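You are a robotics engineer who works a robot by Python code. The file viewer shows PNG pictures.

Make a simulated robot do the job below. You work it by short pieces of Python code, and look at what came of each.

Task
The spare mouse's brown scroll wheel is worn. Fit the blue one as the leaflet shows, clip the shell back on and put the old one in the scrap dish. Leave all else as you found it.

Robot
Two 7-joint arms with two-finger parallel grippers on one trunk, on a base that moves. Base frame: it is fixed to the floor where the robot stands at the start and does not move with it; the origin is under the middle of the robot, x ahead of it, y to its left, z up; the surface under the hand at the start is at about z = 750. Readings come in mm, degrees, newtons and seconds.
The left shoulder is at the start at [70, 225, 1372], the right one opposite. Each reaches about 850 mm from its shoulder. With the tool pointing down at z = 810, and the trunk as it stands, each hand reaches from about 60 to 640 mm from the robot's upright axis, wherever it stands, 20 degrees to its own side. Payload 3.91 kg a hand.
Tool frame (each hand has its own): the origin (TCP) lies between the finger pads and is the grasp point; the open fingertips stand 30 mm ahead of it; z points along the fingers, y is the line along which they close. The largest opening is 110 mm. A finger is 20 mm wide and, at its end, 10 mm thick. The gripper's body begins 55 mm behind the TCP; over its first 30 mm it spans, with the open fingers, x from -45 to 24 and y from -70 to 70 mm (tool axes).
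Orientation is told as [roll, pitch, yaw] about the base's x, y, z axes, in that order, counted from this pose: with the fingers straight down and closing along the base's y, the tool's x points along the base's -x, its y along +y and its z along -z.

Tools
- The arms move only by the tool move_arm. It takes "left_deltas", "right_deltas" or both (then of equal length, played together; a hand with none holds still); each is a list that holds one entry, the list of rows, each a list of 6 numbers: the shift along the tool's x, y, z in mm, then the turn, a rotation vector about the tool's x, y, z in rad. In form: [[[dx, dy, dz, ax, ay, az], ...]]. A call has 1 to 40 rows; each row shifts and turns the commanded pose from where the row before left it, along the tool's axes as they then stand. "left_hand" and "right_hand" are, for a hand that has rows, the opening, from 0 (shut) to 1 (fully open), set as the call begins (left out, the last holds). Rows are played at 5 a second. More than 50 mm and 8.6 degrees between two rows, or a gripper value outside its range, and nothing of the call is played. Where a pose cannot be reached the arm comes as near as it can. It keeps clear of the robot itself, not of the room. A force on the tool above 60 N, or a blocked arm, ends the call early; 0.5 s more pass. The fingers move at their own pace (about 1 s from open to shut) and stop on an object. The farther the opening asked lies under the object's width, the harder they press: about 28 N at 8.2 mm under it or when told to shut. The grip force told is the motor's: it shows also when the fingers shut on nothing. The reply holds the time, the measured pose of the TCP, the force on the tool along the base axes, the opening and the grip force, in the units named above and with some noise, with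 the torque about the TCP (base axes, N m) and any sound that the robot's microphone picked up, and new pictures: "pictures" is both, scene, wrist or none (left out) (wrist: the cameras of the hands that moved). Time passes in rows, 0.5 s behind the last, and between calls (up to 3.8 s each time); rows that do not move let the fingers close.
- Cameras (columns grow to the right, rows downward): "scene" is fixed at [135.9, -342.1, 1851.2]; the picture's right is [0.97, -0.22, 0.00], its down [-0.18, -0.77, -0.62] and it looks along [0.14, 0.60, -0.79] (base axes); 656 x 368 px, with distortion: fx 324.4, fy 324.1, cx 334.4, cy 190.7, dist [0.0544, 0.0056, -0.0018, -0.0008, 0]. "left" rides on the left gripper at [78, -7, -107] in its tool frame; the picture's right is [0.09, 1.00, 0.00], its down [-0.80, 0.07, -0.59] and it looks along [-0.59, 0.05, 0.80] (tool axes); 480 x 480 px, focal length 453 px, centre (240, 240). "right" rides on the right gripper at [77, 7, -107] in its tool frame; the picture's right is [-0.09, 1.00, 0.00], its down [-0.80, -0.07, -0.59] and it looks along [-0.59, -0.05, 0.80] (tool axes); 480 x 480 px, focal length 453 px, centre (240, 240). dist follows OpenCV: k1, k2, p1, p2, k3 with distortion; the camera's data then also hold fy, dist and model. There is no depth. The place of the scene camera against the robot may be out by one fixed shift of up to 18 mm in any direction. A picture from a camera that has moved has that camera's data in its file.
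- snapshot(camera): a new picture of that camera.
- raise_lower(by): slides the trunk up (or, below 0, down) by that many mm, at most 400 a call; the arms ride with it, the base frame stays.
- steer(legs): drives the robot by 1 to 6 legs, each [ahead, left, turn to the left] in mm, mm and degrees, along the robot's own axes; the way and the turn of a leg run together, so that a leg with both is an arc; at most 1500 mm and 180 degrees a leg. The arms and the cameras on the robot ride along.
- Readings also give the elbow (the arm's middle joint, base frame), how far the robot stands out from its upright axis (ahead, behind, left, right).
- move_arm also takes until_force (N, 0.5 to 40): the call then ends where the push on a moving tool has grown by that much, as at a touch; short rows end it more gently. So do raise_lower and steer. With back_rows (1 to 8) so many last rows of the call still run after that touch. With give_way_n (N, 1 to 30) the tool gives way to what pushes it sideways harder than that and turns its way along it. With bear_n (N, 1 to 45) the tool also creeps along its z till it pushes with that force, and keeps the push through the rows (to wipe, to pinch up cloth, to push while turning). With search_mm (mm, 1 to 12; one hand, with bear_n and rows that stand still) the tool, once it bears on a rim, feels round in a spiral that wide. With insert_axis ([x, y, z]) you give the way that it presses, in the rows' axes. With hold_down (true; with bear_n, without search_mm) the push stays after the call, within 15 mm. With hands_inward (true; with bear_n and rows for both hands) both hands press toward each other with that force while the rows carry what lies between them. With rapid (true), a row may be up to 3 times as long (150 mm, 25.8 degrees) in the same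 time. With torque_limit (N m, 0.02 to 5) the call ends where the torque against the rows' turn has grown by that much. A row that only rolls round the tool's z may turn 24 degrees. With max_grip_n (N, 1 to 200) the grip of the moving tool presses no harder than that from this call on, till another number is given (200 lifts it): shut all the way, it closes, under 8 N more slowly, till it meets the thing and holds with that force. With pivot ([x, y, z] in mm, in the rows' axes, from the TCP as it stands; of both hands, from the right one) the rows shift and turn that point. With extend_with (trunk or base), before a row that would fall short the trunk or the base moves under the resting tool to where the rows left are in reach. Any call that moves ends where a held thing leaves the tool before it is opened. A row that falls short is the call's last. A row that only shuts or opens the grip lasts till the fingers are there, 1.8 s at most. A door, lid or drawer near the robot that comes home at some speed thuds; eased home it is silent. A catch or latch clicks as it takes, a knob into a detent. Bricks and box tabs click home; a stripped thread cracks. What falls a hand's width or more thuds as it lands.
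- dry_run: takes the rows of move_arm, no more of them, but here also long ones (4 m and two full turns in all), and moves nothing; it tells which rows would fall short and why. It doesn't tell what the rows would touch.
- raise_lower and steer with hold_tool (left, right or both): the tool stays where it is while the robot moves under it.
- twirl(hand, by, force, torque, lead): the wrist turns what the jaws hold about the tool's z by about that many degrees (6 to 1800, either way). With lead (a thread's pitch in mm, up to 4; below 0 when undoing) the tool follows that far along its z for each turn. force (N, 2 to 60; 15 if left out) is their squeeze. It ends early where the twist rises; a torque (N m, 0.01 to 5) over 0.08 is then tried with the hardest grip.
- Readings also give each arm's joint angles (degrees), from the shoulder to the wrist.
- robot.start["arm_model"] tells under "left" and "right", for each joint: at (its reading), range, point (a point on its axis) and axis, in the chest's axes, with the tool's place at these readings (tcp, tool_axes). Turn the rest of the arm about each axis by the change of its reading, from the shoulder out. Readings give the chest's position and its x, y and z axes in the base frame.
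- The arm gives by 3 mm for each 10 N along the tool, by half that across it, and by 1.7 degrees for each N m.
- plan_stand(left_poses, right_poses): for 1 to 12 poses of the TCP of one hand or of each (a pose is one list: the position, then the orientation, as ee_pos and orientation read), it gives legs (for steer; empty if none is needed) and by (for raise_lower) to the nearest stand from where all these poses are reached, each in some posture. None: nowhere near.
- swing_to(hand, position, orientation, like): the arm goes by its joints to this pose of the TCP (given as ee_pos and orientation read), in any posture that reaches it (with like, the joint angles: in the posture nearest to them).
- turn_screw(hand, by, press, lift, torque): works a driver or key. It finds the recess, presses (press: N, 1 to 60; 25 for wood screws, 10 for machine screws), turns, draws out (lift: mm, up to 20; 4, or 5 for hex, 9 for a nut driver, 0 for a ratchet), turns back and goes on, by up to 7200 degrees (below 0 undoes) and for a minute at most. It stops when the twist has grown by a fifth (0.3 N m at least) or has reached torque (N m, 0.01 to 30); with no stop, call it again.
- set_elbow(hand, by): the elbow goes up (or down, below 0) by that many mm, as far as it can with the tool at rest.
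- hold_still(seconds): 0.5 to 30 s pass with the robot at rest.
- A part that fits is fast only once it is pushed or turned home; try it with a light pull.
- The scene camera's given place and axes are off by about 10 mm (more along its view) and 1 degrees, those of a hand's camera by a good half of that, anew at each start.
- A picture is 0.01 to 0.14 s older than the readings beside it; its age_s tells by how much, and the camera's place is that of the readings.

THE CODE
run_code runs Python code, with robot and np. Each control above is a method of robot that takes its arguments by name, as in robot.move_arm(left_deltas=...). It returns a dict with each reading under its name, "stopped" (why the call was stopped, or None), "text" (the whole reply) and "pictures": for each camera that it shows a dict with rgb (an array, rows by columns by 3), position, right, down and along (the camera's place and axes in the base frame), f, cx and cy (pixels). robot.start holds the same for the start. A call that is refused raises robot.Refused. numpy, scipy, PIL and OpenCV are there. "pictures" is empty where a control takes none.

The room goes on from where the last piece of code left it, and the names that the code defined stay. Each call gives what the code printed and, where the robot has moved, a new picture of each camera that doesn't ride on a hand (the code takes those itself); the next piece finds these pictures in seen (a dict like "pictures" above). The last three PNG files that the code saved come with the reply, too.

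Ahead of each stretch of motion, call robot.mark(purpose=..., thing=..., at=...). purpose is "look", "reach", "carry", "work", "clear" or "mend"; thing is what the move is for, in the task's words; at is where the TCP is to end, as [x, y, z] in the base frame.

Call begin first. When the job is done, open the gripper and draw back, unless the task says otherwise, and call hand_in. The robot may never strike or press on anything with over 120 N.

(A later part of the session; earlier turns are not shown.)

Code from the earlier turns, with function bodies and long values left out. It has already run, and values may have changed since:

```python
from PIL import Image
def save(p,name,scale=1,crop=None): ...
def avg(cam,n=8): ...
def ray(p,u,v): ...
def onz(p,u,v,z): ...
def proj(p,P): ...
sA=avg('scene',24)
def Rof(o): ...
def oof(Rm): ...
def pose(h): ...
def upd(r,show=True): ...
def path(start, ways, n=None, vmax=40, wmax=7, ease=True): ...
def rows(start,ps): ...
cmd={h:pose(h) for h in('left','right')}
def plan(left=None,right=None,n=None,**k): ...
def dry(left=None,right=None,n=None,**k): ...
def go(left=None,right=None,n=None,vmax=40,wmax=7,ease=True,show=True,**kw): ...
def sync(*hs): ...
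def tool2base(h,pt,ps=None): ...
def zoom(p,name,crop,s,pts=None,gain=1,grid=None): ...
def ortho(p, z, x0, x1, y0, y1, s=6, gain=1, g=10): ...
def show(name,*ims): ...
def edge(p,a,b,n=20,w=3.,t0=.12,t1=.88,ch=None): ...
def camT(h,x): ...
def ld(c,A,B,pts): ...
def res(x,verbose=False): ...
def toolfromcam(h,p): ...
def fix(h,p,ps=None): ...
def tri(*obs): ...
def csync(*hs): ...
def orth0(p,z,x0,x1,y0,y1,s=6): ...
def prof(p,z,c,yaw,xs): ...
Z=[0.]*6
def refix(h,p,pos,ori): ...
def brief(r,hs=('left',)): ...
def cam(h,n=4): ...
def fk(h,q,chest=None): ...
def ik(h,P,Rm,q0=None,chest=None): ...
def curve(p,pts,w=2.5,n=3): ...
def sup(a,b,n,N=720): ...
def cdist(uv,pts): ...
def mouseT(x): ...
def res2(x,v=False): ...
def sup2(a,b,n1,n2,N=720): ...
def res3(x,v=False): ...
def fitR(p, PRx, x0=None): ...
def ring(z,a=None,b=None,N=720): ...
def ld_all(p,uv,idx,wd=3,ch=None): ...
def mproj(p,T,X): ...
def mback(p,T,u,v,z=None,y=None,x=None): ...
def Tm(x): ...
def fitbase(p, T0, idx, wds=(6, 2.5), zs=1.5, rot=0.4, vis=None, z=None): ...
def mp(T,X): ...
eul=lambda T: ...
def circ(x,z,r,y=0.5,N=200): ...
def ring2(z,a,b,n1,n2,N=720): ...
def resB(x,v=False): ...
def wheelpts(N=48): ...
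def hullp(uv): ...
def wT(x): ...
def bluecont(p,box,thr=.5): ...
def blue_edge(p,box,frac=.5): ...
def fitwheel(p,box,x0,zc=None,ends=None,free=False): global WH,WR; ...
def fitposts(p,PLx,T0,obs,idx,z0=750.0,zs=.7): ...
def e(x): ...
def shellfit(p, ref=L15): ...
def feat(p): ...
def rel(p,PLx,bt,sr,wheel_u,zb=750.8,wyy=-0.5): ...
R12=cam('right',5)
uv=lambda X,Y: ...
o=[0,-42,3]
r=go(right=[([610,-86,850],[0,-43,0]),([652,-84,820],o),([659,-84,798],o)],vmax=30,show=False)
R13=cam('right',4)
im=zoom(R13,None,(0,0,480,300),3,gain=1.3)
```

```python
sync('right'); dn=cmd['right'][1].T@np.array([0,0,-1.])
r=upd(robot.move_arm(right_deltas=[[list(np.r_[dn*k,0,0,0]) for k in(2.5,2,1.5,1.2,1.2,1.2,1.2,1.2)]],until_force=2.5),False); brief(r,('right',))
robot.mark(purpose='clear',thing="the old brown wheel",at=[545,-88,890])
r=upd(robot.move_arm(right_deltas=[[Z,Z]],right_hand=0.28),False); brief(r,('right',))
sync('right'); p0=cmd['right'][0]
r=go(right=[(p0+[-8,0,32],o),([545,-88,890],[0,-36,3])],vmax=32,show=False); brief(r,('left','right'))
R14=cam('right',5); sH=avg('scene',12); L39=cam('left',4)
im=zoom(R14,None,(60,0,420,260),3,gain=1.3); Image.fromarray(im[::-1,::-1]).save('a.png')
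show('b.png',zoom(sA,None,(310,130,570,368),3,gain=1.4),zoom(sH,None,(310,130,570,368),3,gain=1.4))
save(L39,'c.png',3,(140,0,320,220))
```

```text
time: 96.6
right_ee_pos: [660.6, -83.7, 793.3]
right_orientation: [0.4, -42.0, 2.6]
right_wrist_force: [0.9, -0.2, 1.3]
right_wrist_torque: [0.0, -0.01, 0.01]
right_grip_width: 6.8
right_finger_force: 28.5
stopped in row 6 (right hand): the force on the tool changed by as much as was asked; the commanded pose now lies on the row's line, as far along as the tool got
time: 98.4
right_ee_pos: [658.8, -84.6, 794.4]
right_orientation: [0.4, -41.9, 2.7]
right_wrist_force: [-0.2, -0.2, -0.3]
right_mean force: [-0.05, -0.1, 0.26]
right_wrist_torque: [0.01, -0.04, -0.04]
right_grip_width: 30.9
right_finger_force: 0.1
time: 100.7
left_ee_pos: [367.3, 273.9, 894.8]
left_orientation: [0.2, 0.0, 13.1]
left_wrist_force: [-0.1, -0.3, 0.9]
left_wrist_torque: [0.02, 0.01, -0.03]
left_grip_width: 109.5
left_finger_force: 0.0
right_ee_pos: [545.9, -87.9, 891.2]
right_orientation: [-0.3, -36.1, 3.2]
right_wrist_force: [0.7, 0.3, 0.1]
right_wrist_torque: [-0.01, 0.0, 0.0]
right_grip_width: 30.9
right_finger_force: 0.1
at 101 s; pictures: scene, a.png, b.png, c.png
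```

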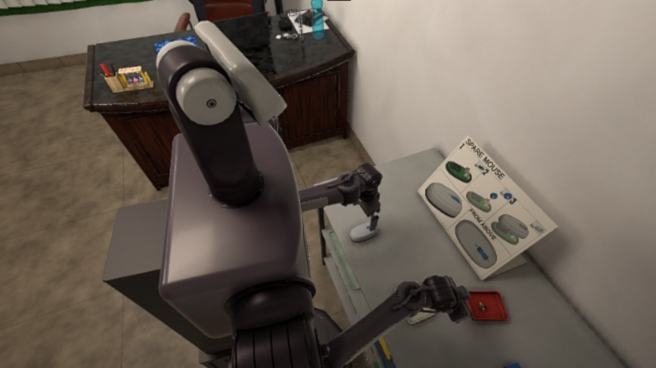

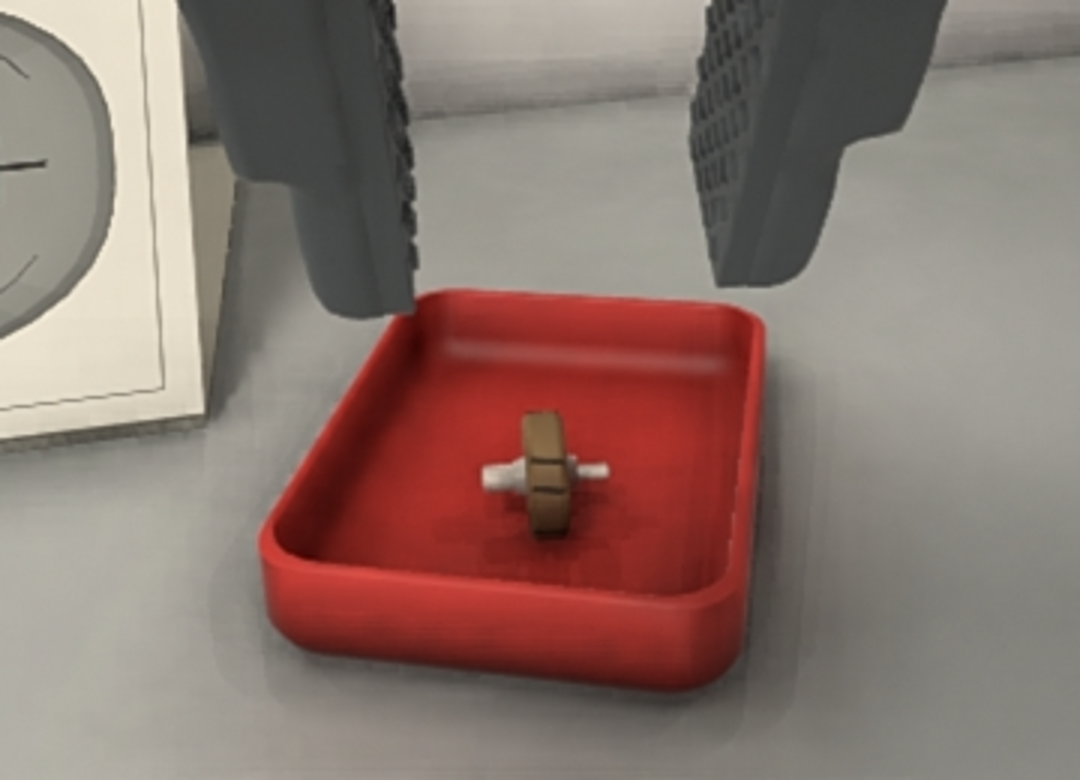

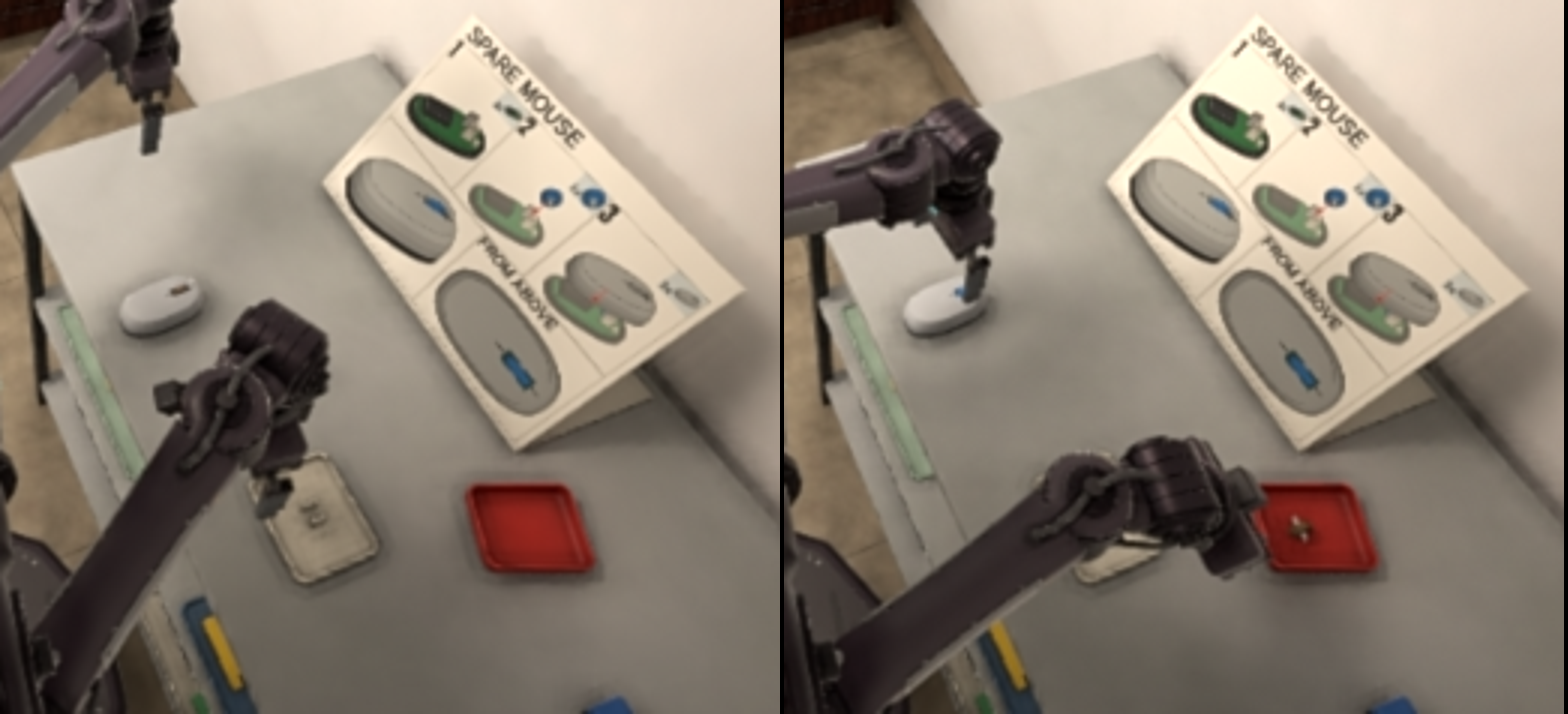

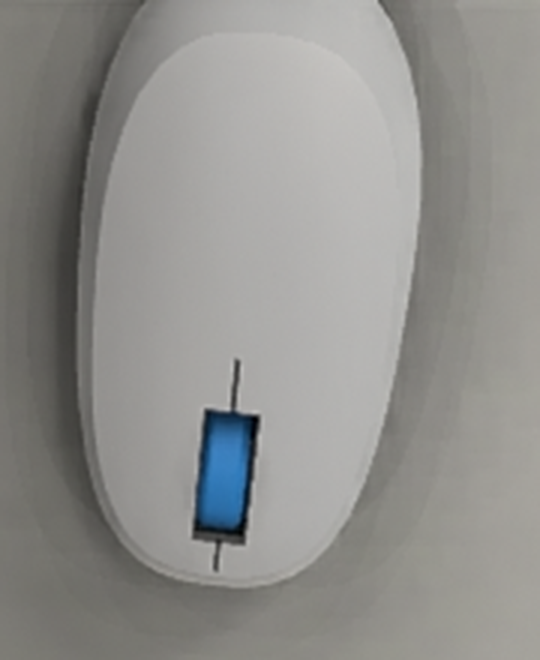

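Request:
hand_in()

```text
Handed in.
```

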